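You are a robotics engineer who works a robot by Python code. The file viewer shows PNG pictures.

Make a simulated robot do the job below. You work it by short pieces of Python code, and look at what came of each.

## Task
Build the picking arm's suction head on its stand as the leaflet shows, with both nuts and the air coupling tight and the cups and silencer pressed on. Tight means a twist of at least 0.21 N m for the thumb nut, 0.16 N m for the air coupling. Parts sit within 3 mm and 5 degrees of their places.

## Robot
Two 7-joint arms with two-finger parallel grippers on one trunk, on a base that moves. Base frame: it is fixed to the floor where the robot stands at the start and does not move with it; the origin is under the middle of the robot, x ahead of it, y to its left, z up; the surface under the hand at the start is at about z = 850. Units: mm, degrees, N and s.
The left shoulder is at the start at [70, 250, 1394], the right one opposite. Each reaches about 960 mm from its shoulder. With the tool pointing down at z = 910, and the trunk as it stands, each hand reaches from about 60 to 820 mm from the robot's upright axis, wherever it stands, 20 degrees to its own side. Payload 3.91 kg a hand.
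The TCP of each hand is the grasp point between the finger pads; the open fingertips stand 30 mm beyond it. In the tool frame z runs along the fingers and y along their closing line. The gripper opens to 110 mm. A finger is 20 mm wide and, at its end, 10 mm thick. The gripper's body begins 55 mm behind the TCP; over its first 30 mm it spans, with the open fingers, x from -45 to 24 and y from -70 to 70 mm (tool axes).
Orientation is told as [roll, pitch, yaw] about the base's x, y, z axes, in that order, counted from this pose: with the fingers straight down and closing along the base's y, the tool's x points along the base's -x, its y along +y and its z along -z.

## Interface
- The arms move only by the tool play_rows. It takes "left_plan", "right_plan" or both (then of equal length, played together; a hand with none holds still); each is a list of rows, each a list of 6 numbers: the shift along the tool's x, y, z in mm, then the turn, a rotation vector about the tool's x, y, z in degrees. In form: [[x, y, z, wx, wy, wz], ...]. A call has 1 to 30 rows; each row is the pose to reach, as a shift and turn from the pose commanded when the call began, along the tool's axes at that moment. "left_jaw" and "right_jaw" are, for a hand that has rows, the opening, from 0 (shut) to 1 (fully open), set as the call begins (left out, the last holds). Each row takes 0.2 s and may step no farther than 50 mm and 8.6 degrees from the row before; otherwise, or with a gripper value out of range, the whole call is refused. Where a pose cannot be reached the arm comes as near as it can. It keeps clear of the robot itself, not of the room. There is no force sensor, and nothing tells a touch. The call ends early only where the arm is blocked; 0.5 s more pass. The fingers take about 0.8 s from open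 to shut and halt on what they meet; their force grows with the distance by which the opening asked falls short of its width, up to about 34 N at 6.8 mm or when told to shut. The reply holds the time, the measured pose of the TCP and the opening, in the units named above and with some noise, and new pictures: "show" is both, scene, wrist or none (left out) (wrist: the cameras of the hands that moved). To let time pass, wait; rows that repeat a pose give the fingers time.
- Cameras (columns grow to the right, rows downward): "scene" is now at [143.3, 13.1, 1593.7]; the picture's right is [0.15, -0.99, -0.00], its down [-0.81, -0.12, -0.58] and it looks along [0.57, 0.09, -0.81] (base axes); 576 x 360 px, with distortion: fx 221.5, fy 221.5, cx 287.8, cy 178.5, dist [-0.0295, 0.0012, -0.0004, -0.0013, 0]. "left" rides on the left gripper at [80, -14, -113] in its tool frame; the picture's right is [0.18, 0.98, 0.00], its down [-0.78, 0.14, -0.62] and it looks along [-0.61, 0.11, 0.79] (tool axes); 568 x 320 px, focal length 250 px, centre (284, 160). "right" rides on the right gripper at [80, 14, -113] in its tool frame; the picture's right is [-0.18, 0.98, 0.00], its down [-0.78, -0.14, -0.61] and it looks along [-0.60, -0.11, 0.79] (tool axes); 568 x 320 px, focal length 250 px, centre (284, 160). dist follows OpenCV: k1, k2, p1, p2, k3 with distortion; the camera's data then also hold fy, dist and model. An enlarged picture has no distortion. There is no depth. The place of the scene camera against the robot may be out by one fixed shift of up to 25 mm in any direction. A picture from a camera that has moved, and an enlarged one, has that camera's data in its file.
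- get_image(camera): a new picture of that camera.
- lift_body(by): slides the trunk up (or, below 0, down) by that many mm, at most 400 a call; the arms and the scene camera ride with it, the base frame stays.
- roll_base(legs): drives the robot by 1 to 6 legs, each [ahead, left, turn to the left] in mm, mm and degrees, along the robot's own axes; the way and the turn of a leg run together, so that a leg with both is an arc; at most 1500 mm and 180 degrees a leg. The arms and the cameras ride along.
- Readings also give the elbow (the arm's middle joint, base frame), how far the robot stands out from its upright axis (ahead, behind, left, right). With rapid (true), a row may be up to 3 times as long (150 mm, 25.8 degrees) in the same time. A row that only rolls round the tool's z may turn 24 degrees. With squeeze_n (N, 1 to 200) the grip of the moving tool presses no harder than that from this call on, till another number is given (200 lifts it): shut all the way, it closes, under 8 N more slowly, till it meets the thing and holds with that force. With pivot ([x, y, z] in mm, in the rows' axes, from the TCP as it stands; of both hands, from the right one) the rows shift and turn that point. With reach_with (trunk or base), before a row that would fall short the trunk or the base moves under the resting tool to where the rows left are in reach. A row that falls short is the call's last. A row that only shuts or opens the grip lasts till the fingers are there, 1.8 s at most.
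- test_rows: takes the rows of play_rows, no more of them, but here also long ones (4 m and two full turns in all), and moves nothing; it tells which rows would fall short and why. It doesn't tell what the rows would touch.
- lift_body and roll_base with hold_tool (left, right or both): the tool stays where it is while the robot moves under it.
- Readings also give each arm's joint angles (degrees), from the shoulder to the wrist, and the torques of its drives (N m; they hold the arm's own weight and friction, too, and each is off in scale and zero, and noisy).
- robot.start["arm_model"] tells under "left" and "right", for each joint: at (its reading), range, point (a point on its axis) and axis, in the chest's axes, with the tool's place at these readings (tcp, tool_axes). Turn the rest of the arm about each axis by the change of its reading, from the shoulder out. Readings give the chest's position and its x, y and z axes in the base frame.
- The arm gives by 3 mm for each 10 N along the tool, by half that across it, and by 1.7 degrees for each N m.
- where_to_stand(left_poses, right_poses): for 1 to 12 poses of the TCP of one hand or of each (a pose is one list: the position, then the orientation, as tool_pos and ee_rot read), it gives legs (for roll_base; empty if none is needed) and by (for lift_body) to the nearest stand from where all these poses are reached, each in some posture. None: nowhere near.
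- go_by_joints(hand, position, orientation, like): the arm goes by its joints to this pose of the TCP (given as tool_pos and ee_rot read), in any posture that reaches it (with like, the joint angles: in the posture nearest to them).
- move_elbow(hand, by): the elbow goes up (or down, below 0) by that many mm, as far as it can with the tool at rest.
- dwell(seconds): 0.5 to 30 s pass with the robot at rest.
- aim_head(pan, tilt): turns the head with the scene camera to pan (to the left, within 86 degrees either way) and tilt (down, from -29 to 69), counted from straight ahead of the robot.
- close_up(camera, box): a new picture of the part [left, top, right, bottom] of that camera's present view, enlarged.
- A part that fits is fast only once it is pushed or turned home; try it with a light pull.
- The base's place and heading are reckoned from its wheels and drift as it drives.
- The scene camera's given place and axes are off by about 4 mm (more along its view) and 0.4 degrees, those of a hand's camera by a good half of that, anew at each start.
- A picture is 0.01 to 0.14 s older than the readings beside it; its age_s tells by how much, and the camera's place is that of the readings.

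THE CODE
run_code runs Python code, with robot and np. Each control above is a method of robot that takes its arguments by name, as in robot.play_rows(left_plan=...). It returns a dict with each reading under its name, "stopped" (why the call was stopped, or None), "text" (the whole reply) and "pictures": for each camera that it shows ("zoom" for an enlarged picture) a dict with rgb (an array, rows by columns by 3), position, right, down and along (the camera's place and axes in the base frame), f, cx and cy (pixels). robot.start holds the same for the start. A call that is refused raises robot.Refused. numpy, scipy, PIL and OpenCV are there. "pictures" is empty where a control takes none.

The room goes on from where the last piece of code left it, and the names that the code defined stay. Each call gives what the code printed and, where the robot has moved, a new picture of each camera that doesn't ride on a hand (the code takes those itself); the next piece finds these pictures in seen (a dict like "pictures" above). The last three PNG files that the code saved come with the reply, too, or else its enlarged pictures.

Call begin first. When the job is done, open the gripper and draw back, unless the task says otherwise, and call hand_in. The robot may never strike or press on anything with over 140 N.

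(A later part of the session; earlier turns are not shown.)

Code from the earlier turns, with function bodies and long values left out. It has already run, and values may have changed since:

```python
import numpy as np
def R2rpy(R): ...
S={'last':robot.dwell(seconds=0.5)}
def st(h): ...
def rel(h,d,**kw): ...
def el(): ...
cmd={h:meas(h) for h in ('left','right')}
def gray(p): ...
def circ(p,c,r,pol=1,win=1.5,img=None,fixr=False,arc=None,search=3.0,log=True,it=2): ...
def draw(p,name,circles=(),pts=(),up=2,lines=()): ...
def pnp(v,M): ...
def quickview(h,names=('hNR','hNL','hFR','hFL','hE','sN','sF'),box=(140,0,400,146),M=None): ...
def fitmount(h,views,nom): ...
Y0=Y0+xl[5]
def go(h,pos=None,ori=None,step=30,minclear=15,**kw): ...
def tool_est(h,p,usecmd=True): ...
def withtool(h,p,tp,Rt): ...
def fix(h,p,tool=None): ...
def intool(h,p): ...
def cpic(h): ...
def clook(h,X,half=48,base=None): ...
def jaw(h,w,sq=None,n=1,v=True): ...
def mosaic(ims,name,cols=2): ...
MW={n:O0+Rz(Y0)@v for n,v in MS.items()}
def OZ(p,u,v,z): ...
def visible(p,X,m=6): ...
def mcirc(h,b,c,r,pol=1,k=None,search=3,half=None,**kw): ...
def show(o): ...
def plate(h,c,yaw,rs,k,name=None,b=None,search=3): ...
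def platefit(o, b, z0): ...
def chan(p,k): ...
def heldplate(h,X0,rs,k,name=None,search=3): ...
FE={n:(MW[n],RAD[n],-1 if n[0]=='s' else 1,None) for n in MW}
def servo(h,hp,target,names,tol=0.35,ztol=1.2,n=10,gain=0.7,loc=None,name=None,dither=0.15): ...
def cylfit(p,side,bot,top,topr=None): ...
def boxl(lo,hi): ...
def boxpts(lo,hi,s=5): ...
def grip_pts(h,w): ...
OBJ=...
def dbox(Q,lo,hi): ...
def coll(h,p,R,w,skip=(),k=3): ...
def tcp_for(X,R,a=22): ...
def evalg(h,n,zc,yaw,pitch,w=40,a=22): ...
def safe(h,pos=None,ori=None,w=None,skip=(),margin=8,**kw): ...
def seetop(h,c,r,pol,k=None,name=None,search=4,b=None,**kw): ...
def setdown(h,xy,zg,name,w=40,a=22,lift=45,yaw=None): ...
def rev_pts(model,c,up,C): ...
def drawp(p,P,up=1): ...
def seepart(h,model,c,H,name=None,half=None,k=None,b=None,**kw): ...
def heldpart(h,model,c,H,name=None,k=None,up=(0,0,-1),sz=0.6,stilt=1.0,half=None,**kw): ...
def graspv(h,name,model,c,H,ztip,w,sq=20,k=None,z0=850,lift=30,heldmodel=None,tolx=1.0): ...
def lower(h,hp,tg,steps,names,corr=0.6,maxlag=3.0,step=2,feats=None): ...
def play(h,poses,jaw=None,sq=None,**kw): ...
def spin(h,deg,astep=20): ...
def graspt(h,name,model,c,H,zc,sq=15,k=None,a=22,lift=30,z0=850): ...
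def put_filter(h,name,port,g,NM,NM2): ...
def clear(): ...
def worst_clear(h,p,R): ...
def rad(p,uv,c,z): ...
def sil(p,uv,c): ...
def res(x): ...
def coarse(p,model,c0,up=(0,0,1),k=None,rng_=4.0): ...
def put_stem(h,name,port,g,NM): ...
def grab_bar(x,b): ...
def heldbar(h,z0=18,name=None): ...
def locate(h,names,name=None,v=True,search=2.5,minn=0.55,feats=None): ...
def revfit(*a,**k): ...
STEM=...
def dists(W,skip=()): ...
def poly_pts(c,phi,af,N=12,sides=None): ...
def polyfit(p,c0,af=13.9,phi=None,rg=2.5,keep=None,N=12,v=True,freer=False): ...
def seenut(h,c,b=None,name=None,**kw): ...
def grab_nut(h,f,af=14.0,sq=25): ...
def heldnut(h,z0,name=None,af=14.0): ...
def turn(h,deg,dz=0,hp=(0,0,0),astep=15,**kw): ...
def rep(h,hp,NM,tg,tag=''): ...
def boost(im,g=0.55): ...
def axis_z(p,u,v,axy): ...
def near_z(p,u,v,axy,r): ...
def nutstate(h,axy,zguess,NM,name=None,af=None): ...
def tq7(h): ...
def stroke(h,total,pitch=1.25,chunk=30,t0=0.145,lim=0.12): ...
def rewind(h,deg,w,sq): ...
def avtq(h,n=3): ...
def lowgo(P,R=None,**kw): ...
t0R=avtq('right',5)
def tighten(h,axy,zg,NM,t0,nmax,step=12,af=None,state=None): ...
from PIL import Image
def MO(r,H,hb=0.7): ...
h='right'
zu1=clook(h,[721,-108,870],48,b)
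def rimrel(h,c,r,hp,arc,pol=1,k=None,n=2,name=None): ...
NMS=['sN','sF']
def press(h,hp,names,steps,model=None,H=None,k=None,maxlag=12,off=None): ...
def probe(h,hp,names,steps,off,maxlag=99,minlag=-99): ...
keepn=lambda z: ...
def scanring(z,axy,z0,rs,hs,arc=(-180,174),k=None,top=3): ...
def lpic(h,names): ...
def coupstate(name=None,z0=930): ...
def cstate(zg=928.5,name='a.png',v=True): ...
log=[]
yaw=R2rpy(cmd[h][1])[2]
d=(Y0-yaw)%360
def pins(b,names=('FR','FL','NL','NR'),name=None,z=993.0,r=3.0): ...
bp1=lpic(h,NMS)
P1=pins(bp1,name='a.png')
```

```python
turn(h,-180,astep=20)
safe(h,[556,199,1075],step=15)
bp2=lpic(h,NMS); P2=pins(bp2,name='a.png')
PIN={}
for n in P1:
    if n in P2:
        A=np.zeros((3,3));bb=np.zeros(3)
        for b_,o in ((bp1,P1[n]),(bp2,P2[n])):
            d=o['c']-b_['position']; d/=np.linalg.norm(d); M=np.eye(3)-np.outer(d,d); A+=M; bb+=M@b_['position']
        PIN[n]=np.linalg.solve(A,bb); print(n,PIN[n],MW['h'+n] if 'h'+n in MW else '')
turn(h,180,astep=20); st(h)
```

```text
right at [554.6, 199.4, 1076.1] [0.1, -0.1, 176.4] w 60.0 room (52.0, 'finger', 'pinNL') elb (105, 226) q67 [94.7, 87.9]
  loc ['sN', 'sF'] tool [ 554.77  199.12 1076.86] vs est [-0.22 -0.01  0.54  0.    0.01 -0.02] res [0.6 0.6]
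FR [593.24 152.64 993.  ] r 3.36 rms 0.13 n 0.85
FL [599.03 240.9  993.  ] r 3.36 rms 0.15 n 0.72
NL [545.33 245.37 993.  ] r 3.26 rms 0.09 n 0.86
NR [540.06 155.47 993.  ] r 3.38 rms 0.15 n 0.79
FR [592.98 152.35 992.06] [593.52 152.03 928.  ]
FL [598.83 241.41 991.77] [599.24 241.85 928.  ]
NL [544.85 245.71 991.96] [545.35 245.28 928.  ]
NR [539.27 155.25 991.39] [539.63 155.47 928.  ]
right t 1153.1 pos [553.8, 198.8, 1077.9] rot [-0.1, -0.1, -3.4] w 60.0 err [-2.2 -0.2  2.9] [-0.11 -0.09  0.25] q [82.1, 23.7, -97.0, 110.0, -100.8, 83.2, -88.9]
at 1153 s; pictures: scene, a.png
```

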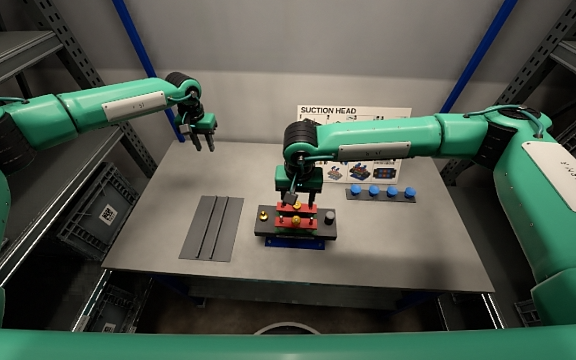

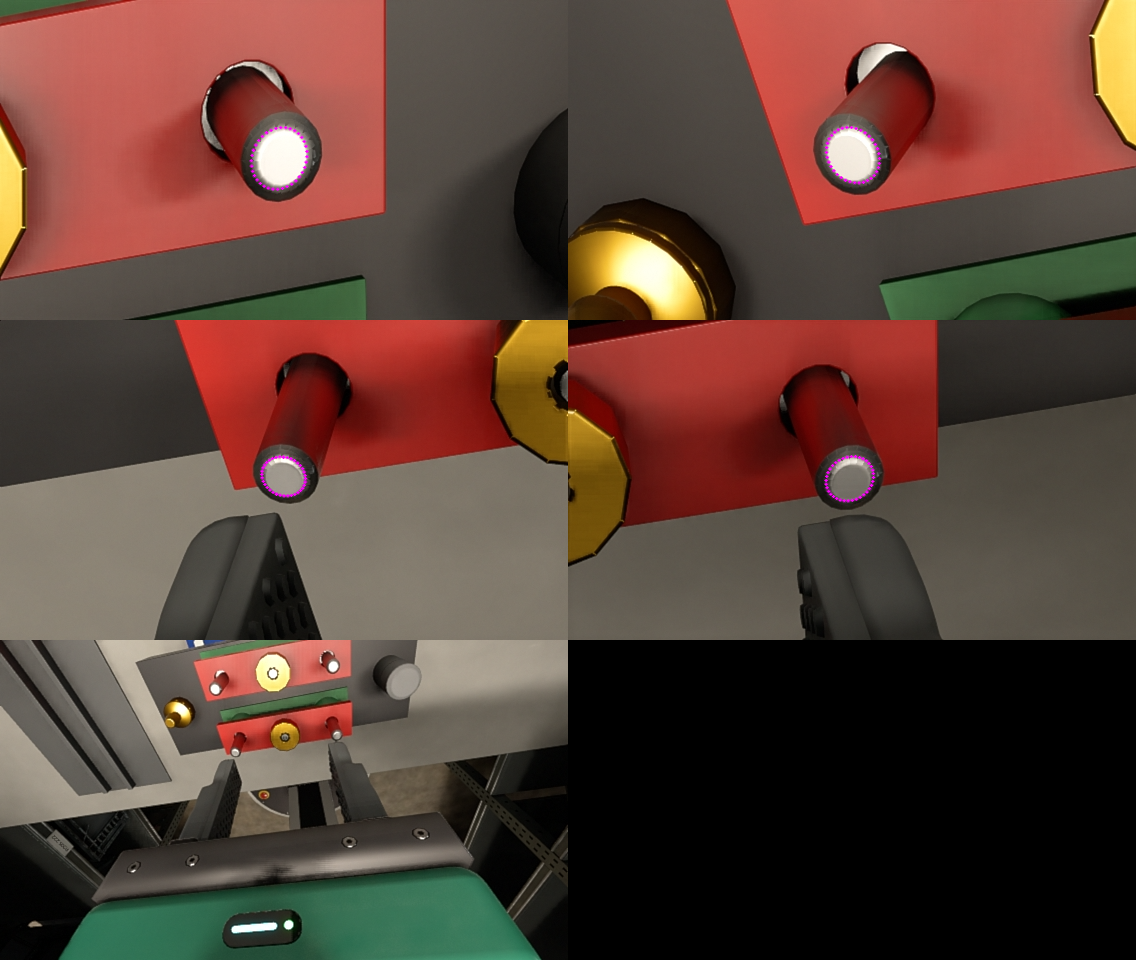

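```python
for n in ('cup1','cup2','cup3','cup4'): evalg(h,n,880,Y0,0,w=54)
safe(h,[640,60,1060],step=25,jaw=54)
safe(h,[727,-37,1010],step=20)
safe(h,[727,-37,950],step=15,skip=('cup1',))
bU=cpic(h); zu4=clook(h,[727,-37,872],85,bU); zu5=clook(h,[721,-108,872],70,bU)
mosaic([zu4['rgb'],bU['rgb']],'a.png'); Image.fromarray(boost(zu4['rgb'])).resize((1136,640),Image.LANCZOS).save('b.png'); Image.fromarray(boost(zu5['rgb'])).resize((1136,640),Image.LANCZOS).save('c.png')
```

```text
cup1 -3.6453140077564594 0 [(13.0, 'finger', 'cup2'), (48.2, 'finger', 'leaflet'), (58.9, 'body', 'leaflet')] elbow,reach [156. 648.]
cup2 -3.6453140077564594 0 [(12.4, 'finger', 'cup3'), (13.0, 'finger', 'cup1'), (51.5, 'finger', 'leaflet')] elbow,reach [118. 648.]
cup3 -3.6453140077564594 0 [(12.4, 'finger', 'cup2'), (12.4, 'finger', 'cup4'), (54.8, 'finger', 'leaflet')] elbow,reach [ 89. 655.]
cup4 -3.6453140077564594 0 [(12.4, 'finger', 'cup3'), (58.1, 'finger', 'leaflet'), (68.8, 'body', 'leaflet')] elbow,reach [ 69. 670.]
right at [638.6, 62.5, 1062.8] [-0.1, -0.1, -3.4] w 54.0 room (42.6, 'finger', 'pinFR') elb (104, 128) q67 [79.9, -111.1]
right at [725.3, -38.4, 1014.3] [-0.1, 0.0, -3.4] w 54.0 room (79.8, 'finger', 'pinFR') elb (105, 117) q67 [74.1, -132.1]
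right at [727.2, -36.3, 952.6] [-0.1, 0.0, -3.4] w 54.0 room (35.9, 'finger', 'cup2') elb (106, 132) q67 [69.1, -133.3]
at 1158 s; pictures: scene, a.png, b.png, c.png
```

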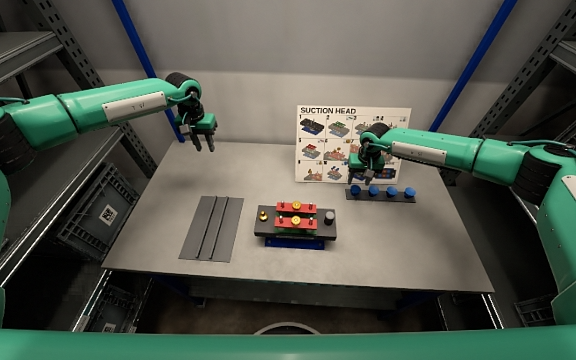

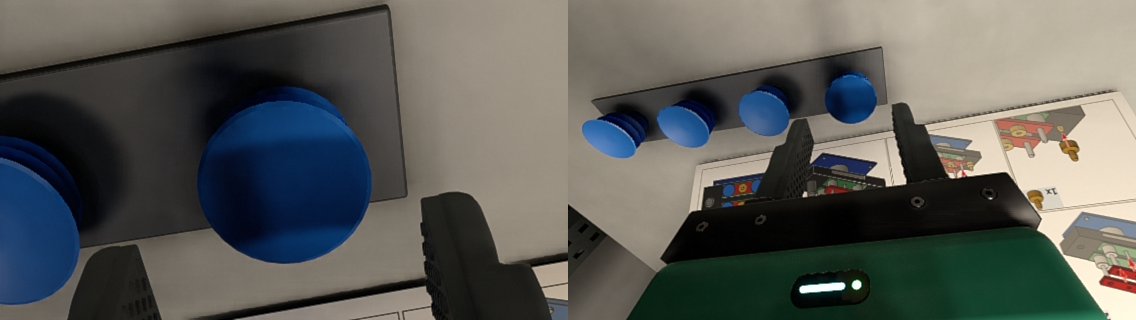

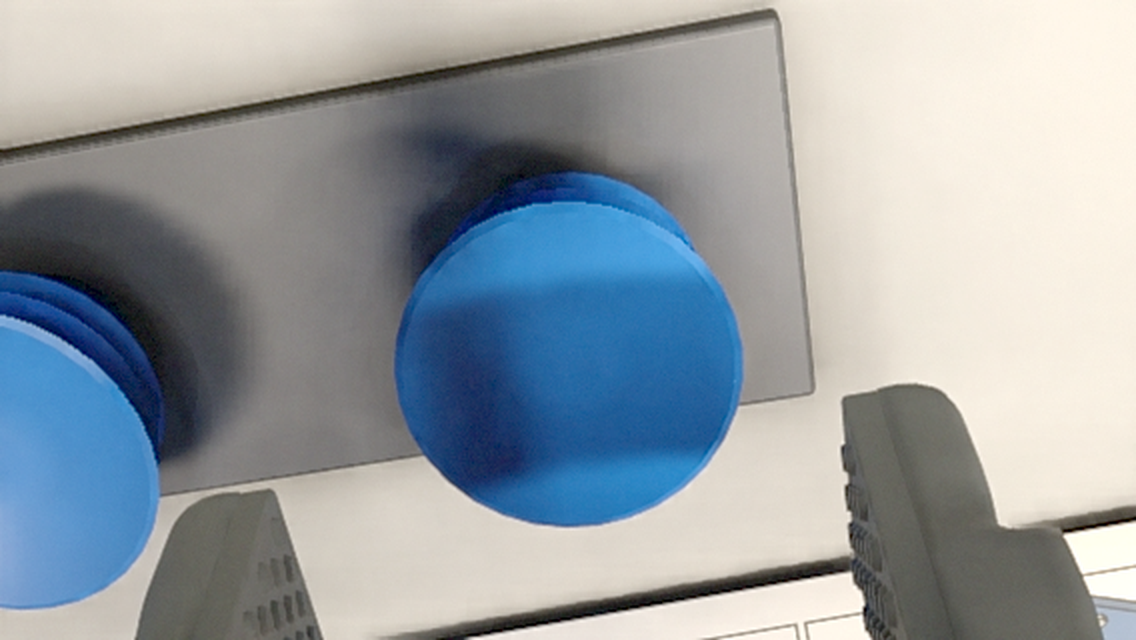

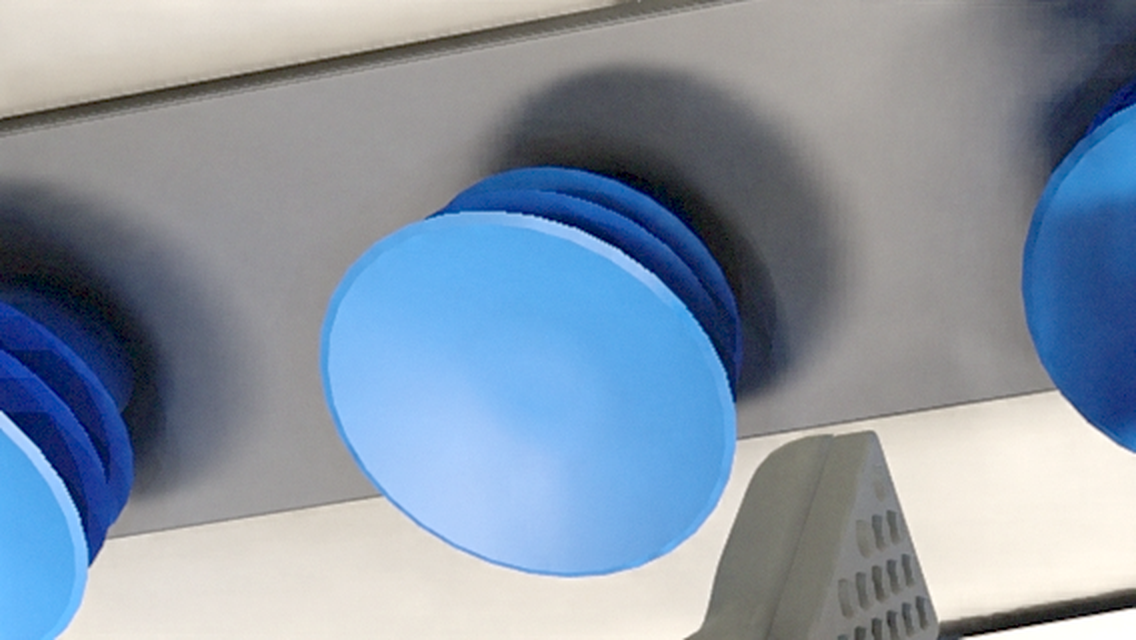

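```python
for zr in (886,888,890,892,894):
    o1=circ(zu1,[721,-108,zr],20,pol=0,search=7,win=2,img=np.log(gray(zu1)+10)); o2=circ(zu5,[721,-108,zr],20,pol=0,search=5,win=2)
    print(zr,show(o1),'|',show(o2))
```

```text
886 [ 727.89 -110.39  886.  ] r 20.79 rms 0.13 n 0.88 | [ 723.39 -109.16  886.  ] r 20.63 rms 0.10 n 0.88
888 [ 724.93 -108.68  888.  ] r 20.49 rms 0.11 n 0.88 | [ 722.54 -108.15  888.  ] r 20.40 rms 0.09 n 0.88
890 [ 721.96 -106.96  890.  ] r 20.19 rms 0.11 n 0.88 | [ 721.68 -107.11  890.  ] r 20.17 rms 0.10 n 0.86
892 [ 719.   -105.24  892.  ] r 19.88 rms 0.11 n 0.89 | [ 720.83 -106.09  892.  ] r 19.95 rms 0.09 n 0.86
894 [ 716.04 -103.52  894.  ] r 19.58 rms 0.12 n 0.89 | [ 719.98 -105.06  894.  ] r 19.73 rms 0.09 n 0.86
at 1158 s; pictures: none, as the robot has not moved
```

```python
o1=circ(zu1,[721.5,-107,890.3],20.1,pol=0,search=3,win=1); c=o1['c'][:2]; print(show(o1))
rn=(sil(zu1,(478,200),c),sil(zu1,(718,200),c)); r1=(sil(zu1,(372,312),c),sil(zu1,(785,360),c)); r2=(sil(zu1,(345,395),c),sil(zu1,(790,440),c))
print(rn,r1,r2)
print(near_z(zu1,600,113,c,np.mean(rn)),near_z(zu1,570,226,c,np.mean(r1)),near_z(zu1,570,298,c,np.mean(r2)))
im=draw(zu1,None,[(np.r_[c,890.3],20.1),(np.r_[c,854],np.mean(rn)),(np.r_[c,873],np.mean(r1)),(np.r_[c,881],np.mean(r2))],up=2)
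Image.fromarray(im).save('a.png'); Image.fromarray(boost(zu1['rgb'])).resize((1136,640),Image.LANCZOS).save('b.png')
```

```text
[ 721.52 -106.7   890.3 ] r 20.14 rms 0.10 n 0.89
(np.float64(10.122773975885835), np.float64(9.90920833538351)) (np.float64(16.95976870364362), np.float64(17.002589066836478)) (np.float64(17.87684918159647), np.float64(18.030415183311888))
854.8098471277656 872.18066547241 879.982670586151
at 1158 s; pictures: a.png, b.png
```

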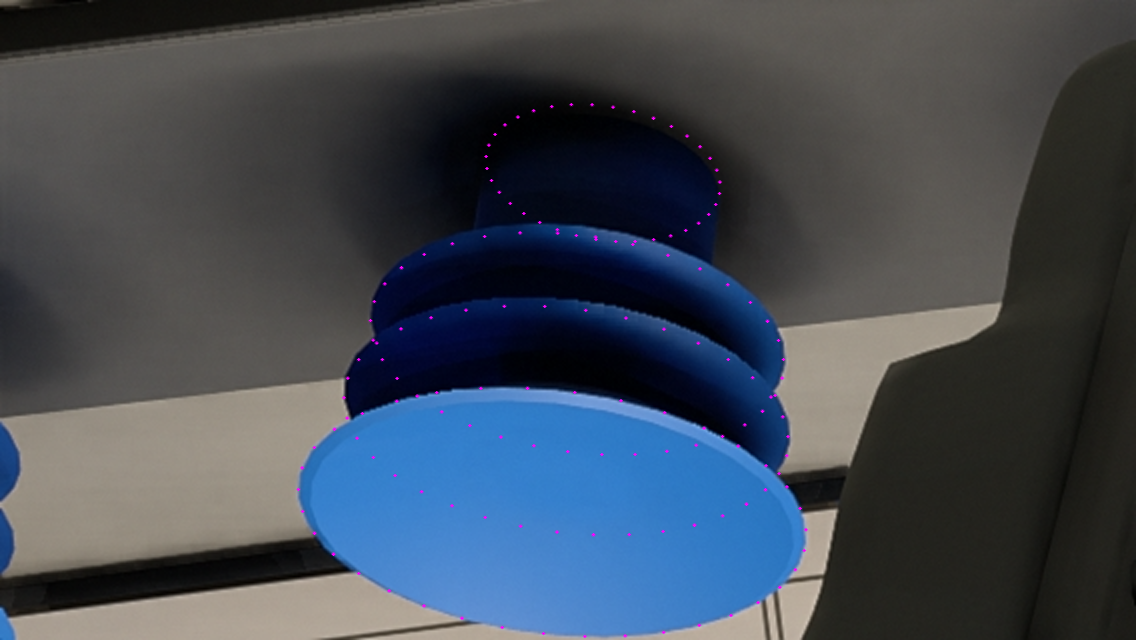

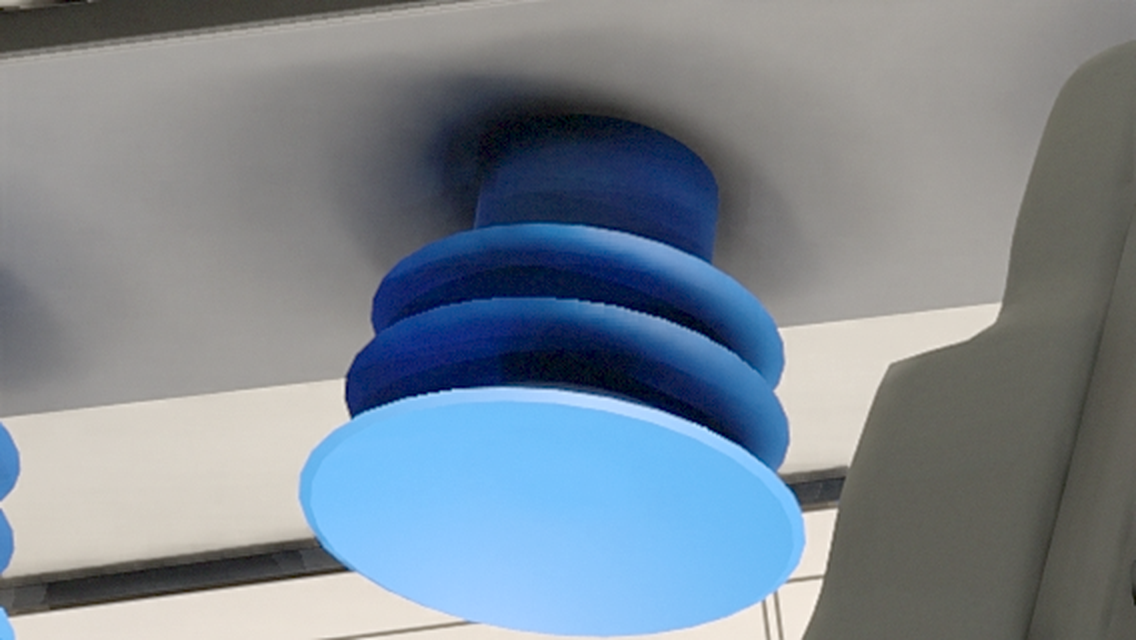

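```python
MCUP=[('arc',20.1,36.2,-180,174,0),('arc',17,18.0,-36,36,0),('arc',18,25.9,-36,36,0)]
MCUPH=[('arc',20.1,36.2,-60,60,0),('arc',20.1,36.2,126,234,0),('arc',17,18.0,-36,36,0),('arc',18,25.9,-36,36,0)]
def getcup(n):
    c=np.array([OBJ[n][0],OBJ[n][1],854.0])
    f=seepart(h,MCUP,c,36,half=85,wins=(3,1),sz=0.3); assert f['inl']>0.6; c=f['c']; OBJ[n]=(c[0],c[1],20.2,890.5)
    tp,Rt=f['b']['tool']; zt=854+20+30
    safe(h,cmd[h][0]+np.r_[c[:2],zt+22]-tp,step=10,skip=(n,'table'),margin=5)
    for i in range(4):
        f=seepart(h,MCUP if i==0 else MCUPH,np.r_[c[:2],854],36,half=105,sz=0.3); tp,Rt=f['b']['tool']; d=np.r_[f['c'][:2],zt]-tp; dt=Rt.T@d; print('  offset in tool',dt)
        if (abs(dt[0])<0.8 and abs(dt[1])<0.8 and abs(dt[2])<1.5) or i==3: break
        if i==0: safe(h,cmd[h][0]+d*[0.8,0.8,1],step=6,skip=(n,'table'),margin=5)
        else: rel(h,d*0.7,step=4,v=False)
    hp=Rt.T@(f['c']-tp); print('  width',jaw(h,0,sq=20,v=False))
    rel(h,[0,0,14],step=4,v=False); rel(h,[0,0,36],step=10,v=False); hp[1]=0; del OBJ[n]
    g=heldpart(h,MCUPH,hp,36,half=105,stilt=3,sz=1.0); print('  before',hp,'held',g['c'],g['up'])
    mosaic([f['im'],g['im'],cpic(h)['rgb']],'a.png'); return g
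g=getcup('cup1')
```

```text
fit [725.91 -36.49 854.01] tilt [-0.  0.] inl 0.98 [(0.0, 1.0), (-0.07, 1.0), (0.07, 0.8)]
right at [724.3, -37.8, 926.7] [-0.1, -0.1, -3.4] w 54.0 room (15.1, 'finger', 'cup2') elb (106, 135) q67 [67.0, -133.9]
  fit [725.42 -37.5  853.8 ] tilt [-0.  0.] inl 0.95 [(0.05, 1.0), (-0.03, 1.0), (0.04, 0.8)]
  offset in tool [-0.61  0.27 22.87]
right at [723.7, -35.7, 904.1] [-0.2, -0.1, -3.5] w 54.0 room (11.4, 'finger', 'cup2') elb (106, 146) q67 [65.1, -134.6]
  fit [725.15 -36.72 854.14] tilt [-0. -0.] inl 0.98 [(-0.0, 1.0), (-0.0, 1.0), (-0.14, 1.0), (0.0, 1.0)]
  offset in tool [-1.34 -0.71 -0.04]
  fit [726.72 -37.46 854.16] tilt [-0.  0.] inl 1.0 [(0.0, 1.0), (-0.05, 1.0), (-0.12, 1.0), (0.01, 1.0)]
  offset in tool [-0.25  0.41  0.04]
  width 38.6
  fit [-0.23 -0.18 49.99] tilt [-0.08 -0.01] inl 0.95 [(0.01, 1.0), (0.01, 1.0), (0.01, 0.8), (-0.0, 0.9)]
  before [-0.06  0.   49.88] held [-0.23 -0.18 49.99] [-0.  0. -1.]
at 1165 s; pictures: scene, a.png
```

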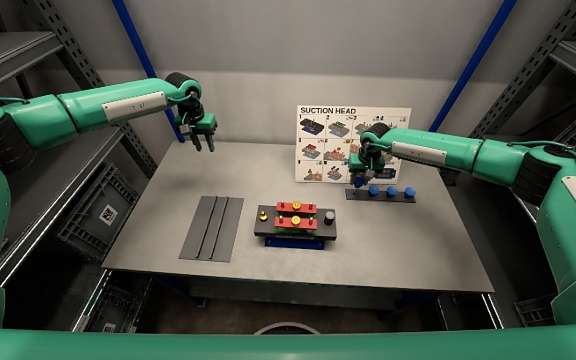

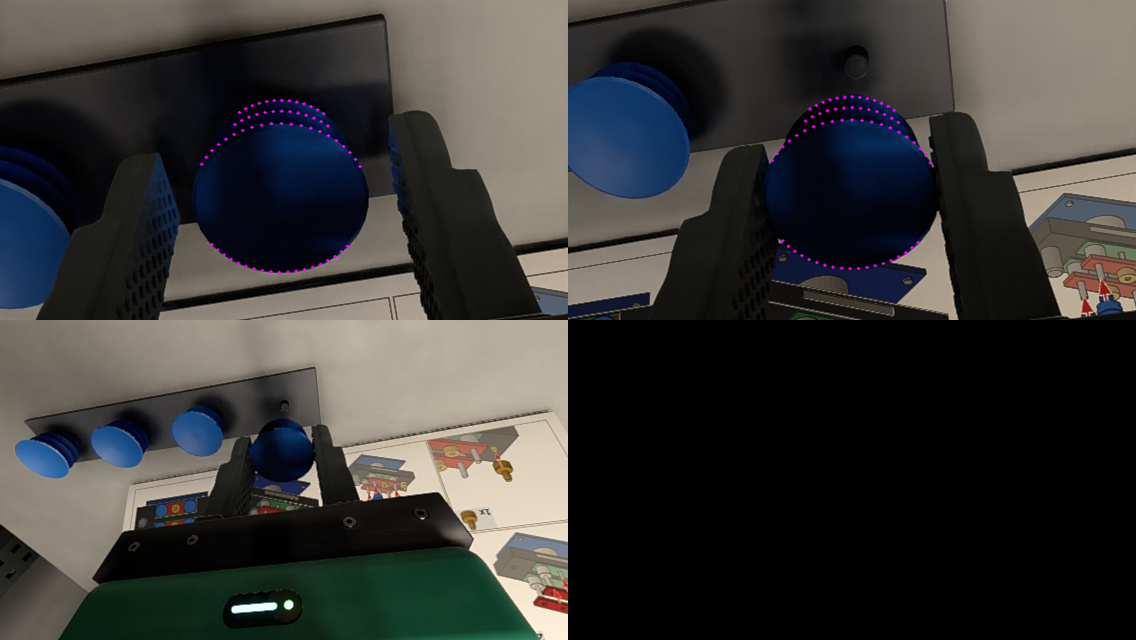

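```python
for n in PIN: FE['q'+n]=(np.r_[PIN[n][:2],992.0],3.33,-1,None)
def carrycup(n,hp):
    tg=np.r_[PIN[n][:2],992.0]
    safe(h,np.r_[cmd[h][0][:2],1000],step=20)
    safe(h,[680,20,1085],step=30)
    safe(h,np.r_[tg[:2]+[1,0],1085],step=30)
    g=heldpart(h,MCUPH,hp,36,half=105,stilt=3,sz=0.6); hp=g['c'].copy()
    names=['sN','sF']+['q'+k for k in PIN if 'pin'+k in OBJ and k!=n]
    servo(h,hp,tg+[0,0,14],names,tol=0.6,gain=0.6,n=4)
    servo(h,hp,tg+[0,0,3.5],names,tol=0.35,gain=0.5,n=8)
    b=cpic(h); mosaic([boost(g['im']),b['rgb']],'a.png'); locate(h,names)
    return hp,tg,names
hpU,tgU,NU=carrycup('FL',g['c'])
```

```text
right at [727.0, -37.6, 1004.2] [-0.3, 0.0, -3.4] w 38.6 room (48.0, 'finger', 'cup2') elb (106, 123) q67 [73.8, -132.6]
right at [679.7, 17.7, 1088.2] [-0.3, 0.0, -3.4] w 38.6 room (95.3, 'finger', 'cup2') elb (107, 115) q67 [81.1, -120.2]
right at [598.9, 241.5, 1087.3] [0.2, 0.0, -3.5] w 38.6 room (62.0, 'finger', 'pinFL') elb (107, 274) q67 [83.3, -93.6]
  fit [-0.57 -0.04 49.65] tilt [0.55 0.35] inl 0.98 [(0.0, 1.0), (-0.06, 1.0), (-0.06, 0.9), (-0.07, 1.0)]
  servo 4 first [ -0.34  -0.4  -31.12] last [ 0.45  0.76 -0.29] n 3
  servo 3 first [  0.45   0.76 -10.79] last [-0.1   0.06 -0.57] n 2
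  loc ['sN', 'sF'] tool [ 598.37  241.31 1045.73] vs est [-0.15 -0.19 -0.72  0.    0.   -0.01] res [0.5 0.5]
at 1174 s; pictures: scene, a.png
```

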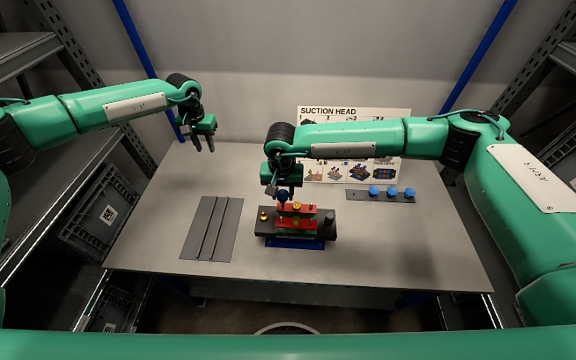

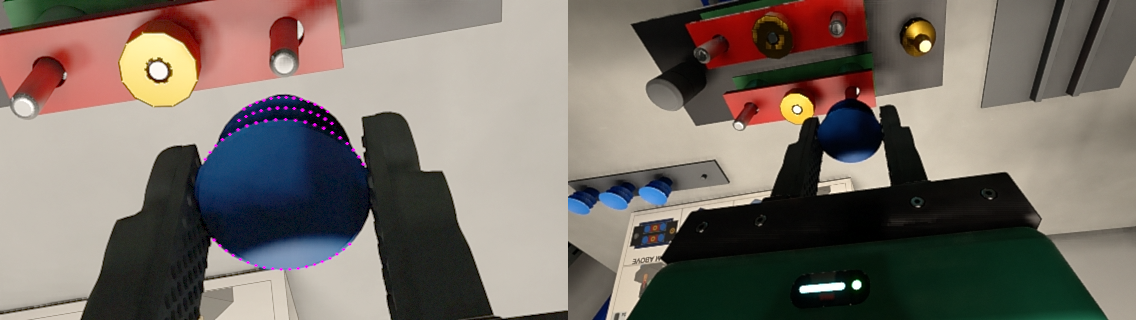

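```python
tp,Rt=locate(h,NU,v=False); offU=cmd[h][0][2]-tp[2]
P,lag=lower(h,hpU,tgU,[2,2,2,2,2,2,2,2,2,2],NU,corr=0.25,maxlag=1.6)
g=heldpart(h,MCUPH,hpU,36,half=105,stilt=5,sz=1.0,name='a.png')
```

```text
base z 993.46 xy err [-0.67  0.22] lag -0.60 n 3 w 38.6 tq [15.0, -2.95, 7.75, -0.17, 0.26, 0.22, -0.21]
  base z 991.38 xy err [ 0.23 -0.62] lag -0.69 n 2 w 38.6 tq [15.74, -1.81, 7.58, -0.79, 0.23, 0.22, -0.26]
  base z 990.42 xy err [0.   0.31] lag 0.36 n 3 w 38.6 tq [15.23, -1.17, 7.08, 0.51, 0.23, 0.23, -0.1]
  base z 988.58 xy err [-0.56  0.49] lag 0.51 n 2 w 38.6 tq [14.5, -2.89, 6.81, -0.63, 0.63, 0.43, -0.12]
  base z 987.94 xy err [-0.19  0.11] lag 1.87 n 2 w 38.6 tq [14.09, -2.81, 6.34, 0.21, 0.68, -0.02, -0.21]
  contact
  fit [-0.99 -0.15 49.32] tilt [1.49 0.05] inl 0.97 [(0.0, 1.0), (-0.04, 1.0), (-0.01, 0.9), (-0.04, 1.0)]
at 1177 s; pictures: scene, a.png
```

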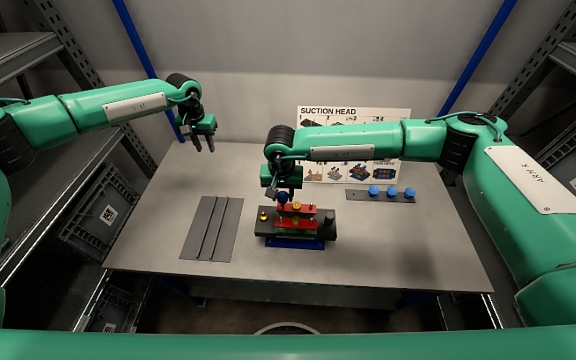

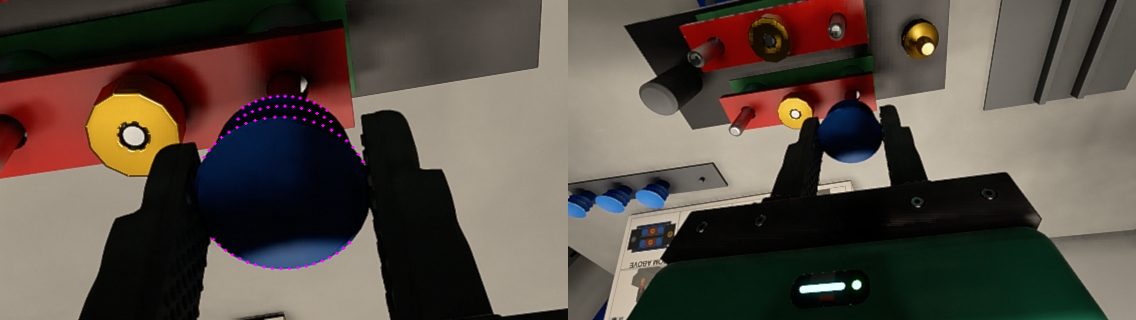

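```python
jaw(h,0,sq=200,v=False)
def presscup(hp,names,steps,off,maxlag=10,minlag=-99,maxtilt=5,name='a.png'):
    hq=np.array(hp,float); up=np.array([0,0,-1.])
    for dz in steps:
        if dz: rel(h,[0,0,-dz],step=2,v=False)
        tp,Rt=locate(h,names,v=False); lag=tp[2]+off-cmd[h][0][2]
        g=heldpart(h,MCUPH,hq,36,half=105,stilt=6,sz=1.5,v=False); hq=g['c']; u=Rt@g['up']; tilt=np.degrees(np.arccos(min(u[2],1)))
        rim=g['c']+36.2*g['up']; P=tp+Rt@hq; R_=tp+Rt@rim
        print(f'  tool z {tp[2]:.2f} base {P} rim {R_} tilt {tilt:.1f} lag {lag:.2f} rim-in-tool {rim} inl {g["inl"]:.2f} n {S["nloc"]} w {S["last"][h+"_width"]} tq {S["last"][h+"_joint torques"][:3]}')
        if lag>maxlag or lag<minlag or tilt>maxtilt: break
    mosaic([boost(g['im']),cpic(h)['rgb']],name); return lag,P
lag,P=presscup(hpU,NU,[0]+[1.5]*4,offU,maxlag=6)
```

```text
tool z 1034.95 base [599.84 241.03 985.71] rim [ 598.61  241.23 1021.89] tilt 2.0 lag -0.77 rim-in-tool [-0.05 -0.12 13.06] inl 0.91 n 2 w 38.0 tq [15.5, -2.29, 8.21]
  tool z 1034.55 base [599.88 241.11 985.31] rim [ 598.62  241.21 1021.49] tilt 2.0 lag 0.32 rim-in-tool [-0.02 -0.14 13.06] inl 0.89 n 3 w 38.0 tq [15.56, -1.85, 7.59]
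  tool z 1032.99 base [599.69 241.15 983.83] rim [ 598.34  241.32 1020.01] tilt 2.2 lag 0.27 rim-in-tool [ 0.02 -0.08 12.98] inl 0.95 n 3 w 38.0 tq [14.93, -2.47, 6.78]
  tool z 1031.81 base [599.57 241.07 982.78] rim [ 598.26  241.12 1018.96] tilt 2.1 lag 0.59 rim-in-tool [ 0.1  -0.13 12.85] inl 0.94 n 2 w 38.0 tq [14.7, -2.46, 7.12]
  tool z 1029.63 base [599.7  241.01 980.65] rim [ 598.44  241.1  1016.83] tilt 2.0 lag -0.09 rim-in-tool [ 0.13 -0.05 12.8 ] inl 0.94 n 2 w 38.0 tq [14.34, -2.4, 7.09]
at 1180 s; pictures: scene, a.png
```

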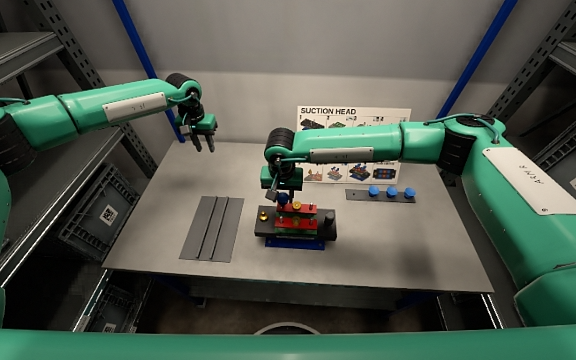

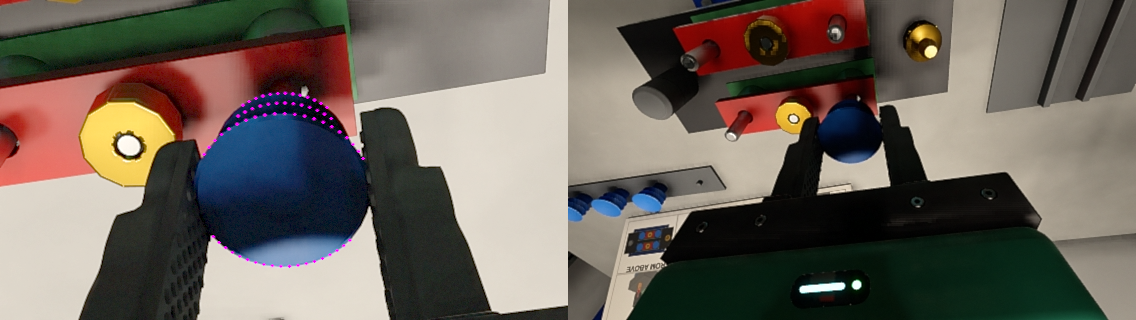

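```python
rel(h,[0.7,0.2,0],step=2,v=False)
lag,P=presscup(hpU,NU,[1.5]*12,offU,maxlag=7)
```

```text
tool z 1028.20 base [600.04 240.88 979.15] rim [ 598.75  240.94 1015.32] tilt 2.0 lag -0.02 rim-in-tool [ 0.09 -0.14 12.88] inl 0.94 n 3 w 38.0 tq [15.25, -2.73, 7.6]
  tool z 1026.94 base [600.17 240.98 977.98] rim [ 598.92  241.06 1014.16] tilt 2.0 lag 0.22 rim-in-tool [ 0.14 -0.07 12.78] inl 0.97 n 2 w 38.0 tq [15.12, -2.72, 7.75]
  tool z 1026.18 base [600.31 240.98 977.18] rim [ 599.05  241.1  1013.36] tilt 2.0 lag 0.95 rim-in-tool [ 0.13 -0.07 12.82] inl 1.00 n 2 w 38.0 tq [14.65, -2.41, 7.1]
  tool z 1026.90 base [599.97 241.39 977.9 ] rim [ 599.75  241.09 1014.1 ] tilt 0.6 lag 3.18 rim-in-tool [ 0.15 -0.15 12.81] inl 0.98 n 3 w 38.0 tq [13.29, -2.19, 5.73]
  tool z 1027.03 base [599.84 241.43 978.08] rim [ 599.71  241.19 1014.28] tilt 0.4 lag 4.80 rim-in-tool [ 0.18 -0.14 12.75] inl 0.98 n 2 w 38.0 tq [11.53, -2.23, 4.09]
  tool z 1026.85 base [600.01 241.35 977.84] rim [ 599.8   241.16 1014.04] tilt 0.5 lag 6.12 rim-in-tool [ 0.14 -0.13 12.8 ] inl 0.97 n 2 w 38.0 tq [10.49, -5.18, 2.93]
  tool z 1026.83 base [600.05 241.31 977.83] rim [ 599.86  241.21 1014.02] tilt 0.3 lag 7.61 rim-in-tool [ 0.12 -0.11 12.8 ] inl 0.97 n 2 w 38.0 tq [9.86, -4.64, 2.5]
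at 1183 s; pictures: scene, a.png
```

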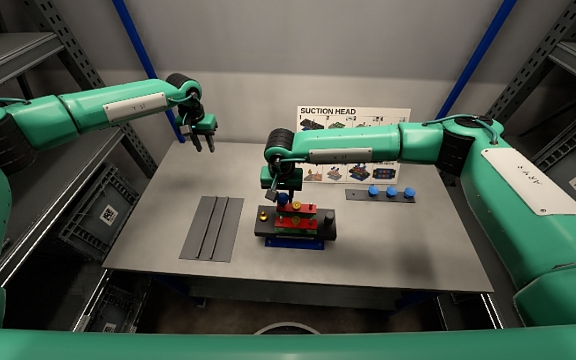

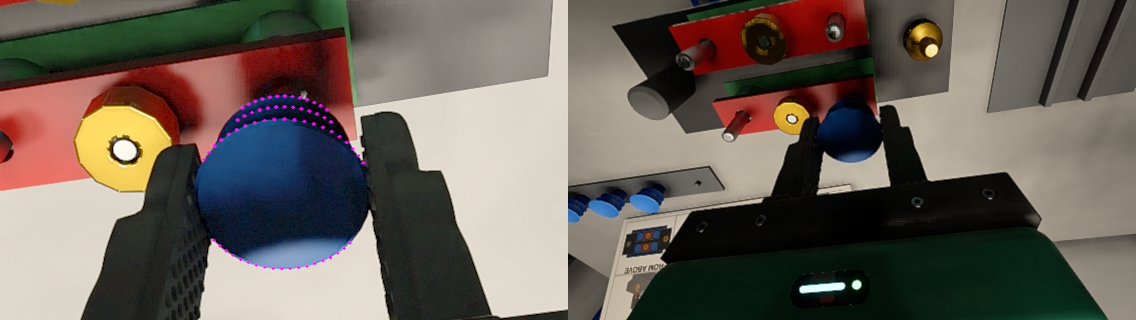

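```python
lag,P=presscup(hpU,NU,[-3.8,-(lag-3.8),-0.7,-0.6],offU,maxlag=99,minlag=-1.1)
```

```text
tool z 1026.86 base [599.96 241.4  977.88] rim [ 599.9   241.15 1014.08] tilt 0.4 lag 3.84 rim-in-tool [ 0.15 -0.21 12.78] inl 0.98 n 2 w 38.0 tq [14.11, -3.1, 6.79]
  tool z 1027.28 base [599.79 241.54 978.34] rim [ 599.76  241.33 1014.54] tilt 0.3 lag 0.45 rim-in-tool [ 0.18 -0.11 12.74] inl 1.00 n 3 w 38.0 tq [16.0, -1.18, 8.0]
  tool z 1027.26 base [599.84 241.51 978.31] rim [ 599.75  241.3  1014.51] tilt 0.4 lag -0.27 rim-in-tool [ 0.18 -0.11 12.75] inl 0.95 n 3 w 38.0 tq [16.41, -1.17, 9.76]
  tool z 1027.26 base [599.77 241.55 978.36] rim [ 599.72  241.31 1014.56] tilt 0.4 lag -0.87 rim-in-tool [ 0.2  -0.09 12.7 ] inl 0.95 n 3 w 38.0 tq [17.01, -2.16, 9.72]
at 1185 s; pictures: scene, a.png
```

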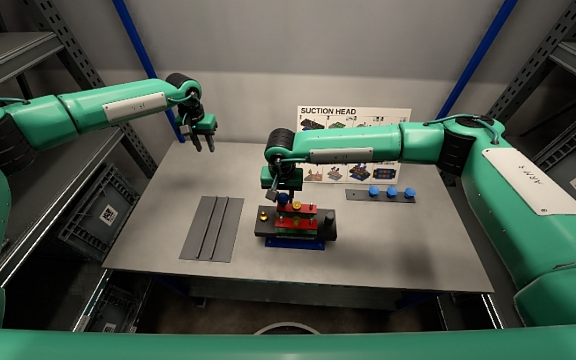

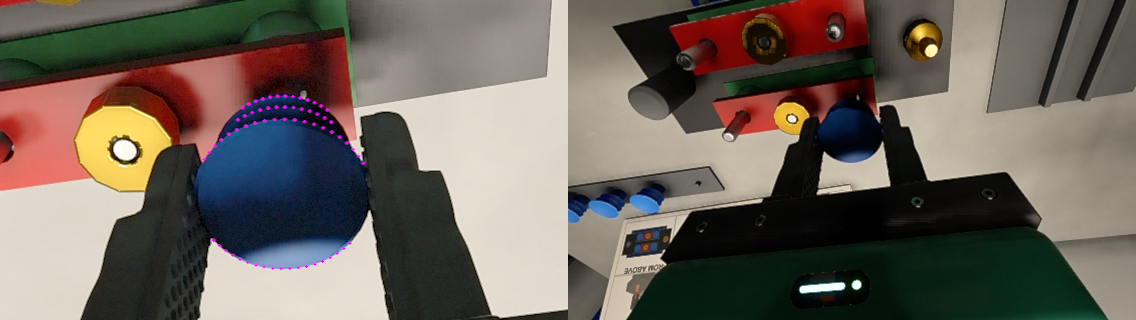

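```python
def leavecup(n,lag,names):
    rel(h,[0,0,-(1.2-lag)],step=2,v=False); jaw(h,52,v=False); rel(h,[0,0,20],step=5,v=False); rel(h,[0,0,40],step=12,v=False)
    del OBJ['pin'+n]; OBJ['cup'+n]=(PIN[n][0],PIN[n][1],20.3,1015); OBJ['neck'+n]=(PIN[n][0],PIN[n][1],10,993)
    b=lpic(h,names); f=seepart(h,MCUP,np.r_[PIN[n][:2],978],36,half=90,b=b,sz=1.5,stilt=5); print('  cup',n,'base',f['c'],'vs pin',f['c'][:2]-PIN[n][:2],'tilt',f['tilt'])
    mosaic([f['im'],b['rgb']],'b.png')
def tocup(n):
    safe(h,[680,20,1085],step=30,jaw=54)
    safe(h,[OBJ[n][0],OBJ[n][1],1000],step=25)
    safe(h,[OBJ[n][0],OBJ[n][1],950],step=15,skip=(n,))
leavecup('FL',lag,NU)
tocup('cup2'); g=getcup('cup2')
```

```text
loc ['sN', 'sF'] tool [ 598.09  242.15 1085.3 ] vs est [-0.01  0.11 -0.79  0.01 -0.   -0.02] res [0.7 0.7]
  fit [600.   241.1  977.44] tilt [ 0.36 -0.25] inl 1.0 [(0.03, 1.0), (-0.02, 1.0), (-0.03, 1.0)]
  cup FL base [600.   241.1  977.44] vs pin [ 1.17 -0.31] tilt [ 0.36 -0.25]
right at [678.4, 17.0, 1088.9] [0.5, -0.4, -3.4] w 54.1 room (38.6, 'finger', 'cupFL') elb (105, 113) q67 [80.9, -120.0]
right at [719.6, -109.6, 1004.4] [0.1, -0.2, -3.5] w 54.1 room (83.2, 'finger', 'cup2') elb (105, 81) q67 [72.3, -139.1]
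right at [719.1, -108.6, 953.9] [0.1, -0.5, -3.6] w 54.1 room (35.4, 'finger', 'cup3') elb (105, 90) q67 [67.9, -140.0]
  fit [ 720.77 -107.25  854.16] tilt [-0.  0.] inl 0.97 [(-0.0, 0.9), (-0.06, 1.0), (0.01, 1.0)]
right at [721.0, -106.5, 925.5] [0.1, -0.4, -3.4] w 54.1 room (15.6, 'finger', 'cup3') elb (104, 101) q67 [65.1, -140.6]
  fit [ 721.83 -106.92  853.78] tilt [-0.  0.] inl 1.0 [(0.05, 1.0), (-0.03, 1.0), (0.05, 1.0)]
  offset in tool [-0.93 -0.45 21.76]
right at [721.3, -106.5, 904.4] [0.1, -0.4, -3.4] w 54.1 room (11.9, 'finger', 'cup3') elb (104, 110) q67 [63.3, -141.6]
  fit [ 720.98 -106.63  854.02] tilt [-0.  0.] inl 0.97 [(0.01, 0.9), (0.0, 1.0), (-0.06, 1.0), (0.08, 1.0)]
  offset in tool [ 0.12 -0.2   0.35]
  width 38.2
  fit [ 0.51 -0.29 50.42] tilt [-0.22 -0.26] inl 1.0 [(0.01, 1.0), (-0.0, 1.0), (-0.01, 1.0), (-0.0, 1.0)]
  before [ 0.48  0.   50.33] held [ 0.51 -0.29 50.42] [-0.  0. -1.]
at 1200 s; pictures: scene, b.png, a.png
```

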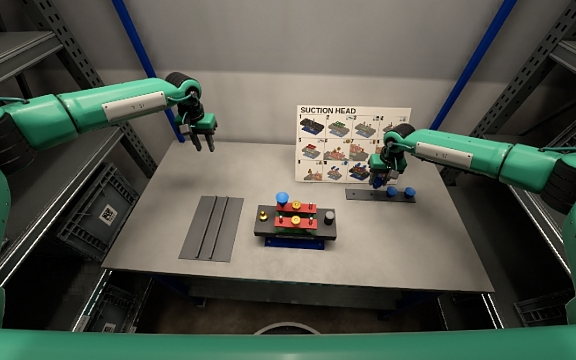

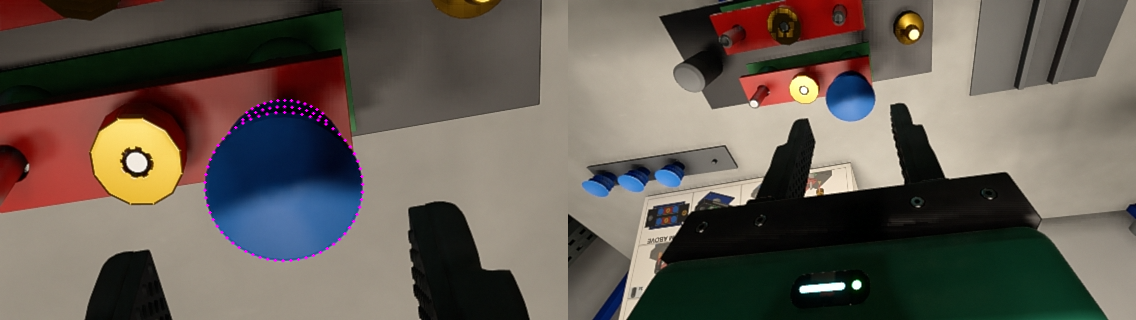

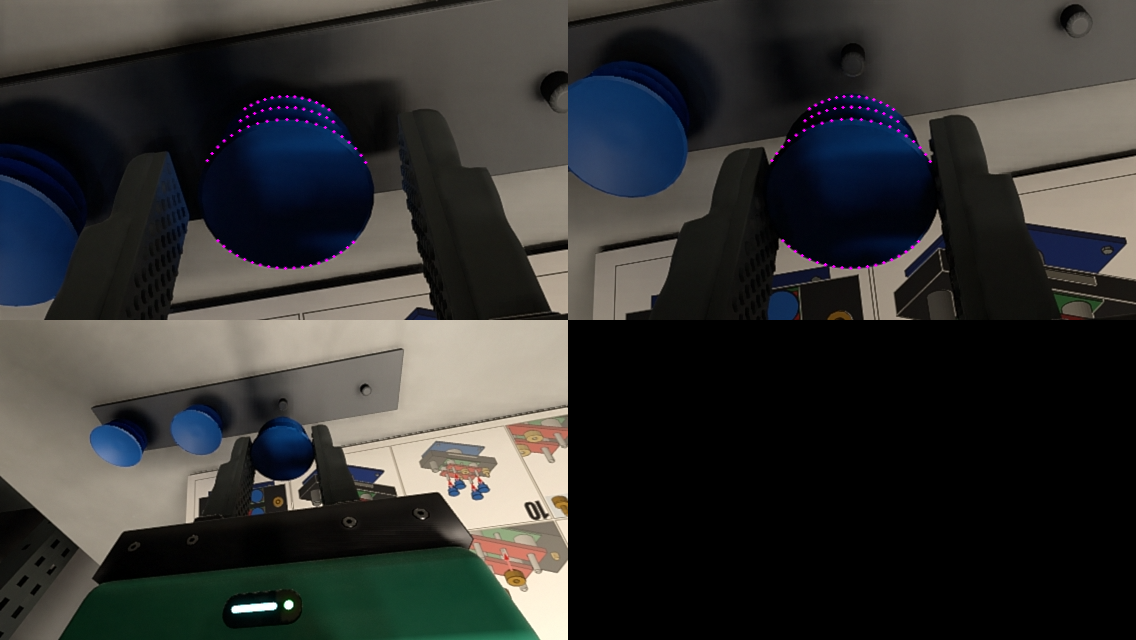

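```python
def carrycup(n,hp,bias=(0.6,-0.1)):
    tg=np.r_[PIN[n][:2]+bias,992.0]
    safe(h,np.r_[cmd[h][0][:2],1000],step=20)
    safe(h,[680,20,1085],[0,0,Y0],step=30)
    safe(h,np.r_[tg[:2]+[1,0],1085],step=30)
    g=heldpart(h,MCUPH,hp,36,half=105,stilt=3,sz=0.6); hp=g['c'].copy()
    names=['sN','sF']+['q'+k for k in PIN if 'pin'+k in OBJ and k!=n]
    servo(h,hp,tg+[0,0,14],names,tol=0.8,gain=0.6,n=4)
    servo(h,hp,tg+[0,0,3.5],names,tol=0.4,gain=0.5,n=8)
    b=cpic(h); mosaic([boost(g['im']),b['rgb']],'b.png'); locate(h,names)
    return hp,tg,names
def seatcup(hp,tg,names):
    tp,Rt=locate(h,names,v=False); off=cmd[h][0][2]-tp[2]
    P,lag=lower(h,hp,tg,[2]*8,names,corr=0.25,maxlag=1.8)
    jaw(h,0,sq=200,v=False)
    lag,P=presscup(hp,names,[0]+[1.5]*14,off,maxlag=6.5)
    return off,lag,P
hpU,tgU,NU=carrycup('FR',g['c'])
offU,lag,P=seatcup(hpU,tgU,NU)
```

```text
right at [722.2, -106.7, 1002.6] [0.1, -0.2, -3.5] w 38.2 room (48.8, 'finger', 'cup3') elb (104, 84) q67 [72.3, -139.3]
right at [679.3, 21.9, 1087.6] [0.1, -0.2, -3.6] w 38.2 room (94.3, 'finger', 'cup3') elb (103, 114) q67 [80.8, -119.9]
right at [593.4, 152.9, 1087.7] [0.1, -0.1, -3.5] w 38.2 room (56.5, 'finger', 'cupFL') elb (103, 188) q67 [82.4, -97.4]
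  fit [ 0.25 -0.19 50.34] tilt [ 0.2 -0.1] inl 0.85 [(0.0, 1.0), (0.02, 1.0), (-0.01, 0.7), (-0.08, 0.6)]
  servo 3 first [  0.45  -0.58 -31.77] last [-0.1   0.69  0.97] n 2
  servo 3 first [-0.09  0.69 -9.53] last [-0.24  0.3  -0.53] n 3
  loc ['sN', 'sF', 'qNR'] tool [ 593.94  152.   1046.4 ] vs est [ 0.15 -0.34  0.57  0.02  0.03  0.04] res [1.6 1.1 2.6]
  base z 993.91 xy err [-0.66 -0.05] lag -0.13 n 2 w 38.2 tq [14.53, -0.44, 8.08, -0.26, 0.15, 0.29, -0.22]
  base z 992.45 xy err [0.33 0.51] lag 0.41 n 3 w 38.2 tq [14.63, -0.91, 6.93, -0.29, 0.33, 0.34, -0.17]
  base z 989.97 xy err [0.53 0.8 ] lag -0.07 n 3 w 38.2 tq [14.18, -1.91, 7.74, 0.33, 0.35, 0.43, -0.19]
  base z 986.44 xy err [-0.49  0.  ] lag -1.60 n 2 w 38.2 tq [14.88, -1.22, 7.67, 0.18, 0.36, 0.18, -0.21]
  base z 984.93 xy err [-0.57 -0.18] lag -1.10 n 2 w 38.2 tq [14.81, -1.79, 7.92, 1.08, 0.37, 0.05, -0.22]
  base z 983.91 xy err [-0.06  0.03] lag -0.13 n 3 w 38.2 tq [13.61, -1.96, 7.14, 0.45, 0.69, 0.08, -0.19]
  base z 981.60 xy err [0.07 0.25] lag -0.44 n 2 w 38.2 tq [13.57, -0.99, 6.91, 0.25, 0.84, 0.3, -0.2]
  base z 979.83 xy err [0.1  0.52] lag -0.21 n 2 w 38.2 tq [14.29, -1.19, 6.56, -0.49, 0.56, 0.45, -0.22]
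  tool z 1029.56 base [593.22 151.73 979.62] rim [ 593.29  151.61 1015.82] tilt 0.2 lag -0.84 rim-in-tool [ 0.61 -0.1  13.74] inl 0.94 n 3 w 38.2 tq [14.62, 0.7, 6.96]
  tool z 1028.78 base [593.22 152.14 978.82] rim [ 593.03  152.08 1015.01] tilt 0.3 lag -0.12 rim-in-tool [ 0.61 -0.05 13.77] inl 0.94 n 2 w 38.2 tq [14.72, -1.52, 7.17]
  tool z 1027.57 base [593.18 152.45 977.79] rim [ 593.16  152.37 1013.99] tilt 0.1 lag 0.17 rim-in-tool [ 0.7  -0.06 13.58] inl 0.94 n 2 w 38.2 tq [12.83, -1.51, 6.58]
  tool z 1028.18 base [593.54 152.13 978.21] rim [ 593.42  152.18 1014.41] tilt 0.2 lag 2.28 rim-in-tool [ 0.58 -0.07 13.77] inl 0.94 n 2 w 38.2 tq [11.9, -3.44, 4.52]
  tool z 1028.16 base [593.47 152.11 978.23] rim [ 593.38  152.16 1014.43] tilt 0.2 lag 3.76 rim-in-tool [ 0.6  -0.1  13.74] inl 0.97 n 2 w 38.2 tq [11.43, -3.15, 4.22]
  tool z 1028.15 base [593.45 152.22 978.22] rim [ 593.36  152.18 1014.42] tilt 0.1 lag 5.25 rim-in-tool [ 0.62 -0.12 13.73] inl 0.95 n 2 w 38.2 tq [9.84, -2.71, 2.39]
  tool z 1028.13 base [593.53 152.22 978.15] rim [ 593.4   152.2  1014.35] tilt 0.2 lag 6.73 rim-in-tool [ 0.57 -0.12 13.79] inl 0.97 n 2 w 38.2 tq [8.36, -3.68, 0.93]
at 1217 s; pictures: scene, b.png, a.png
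```

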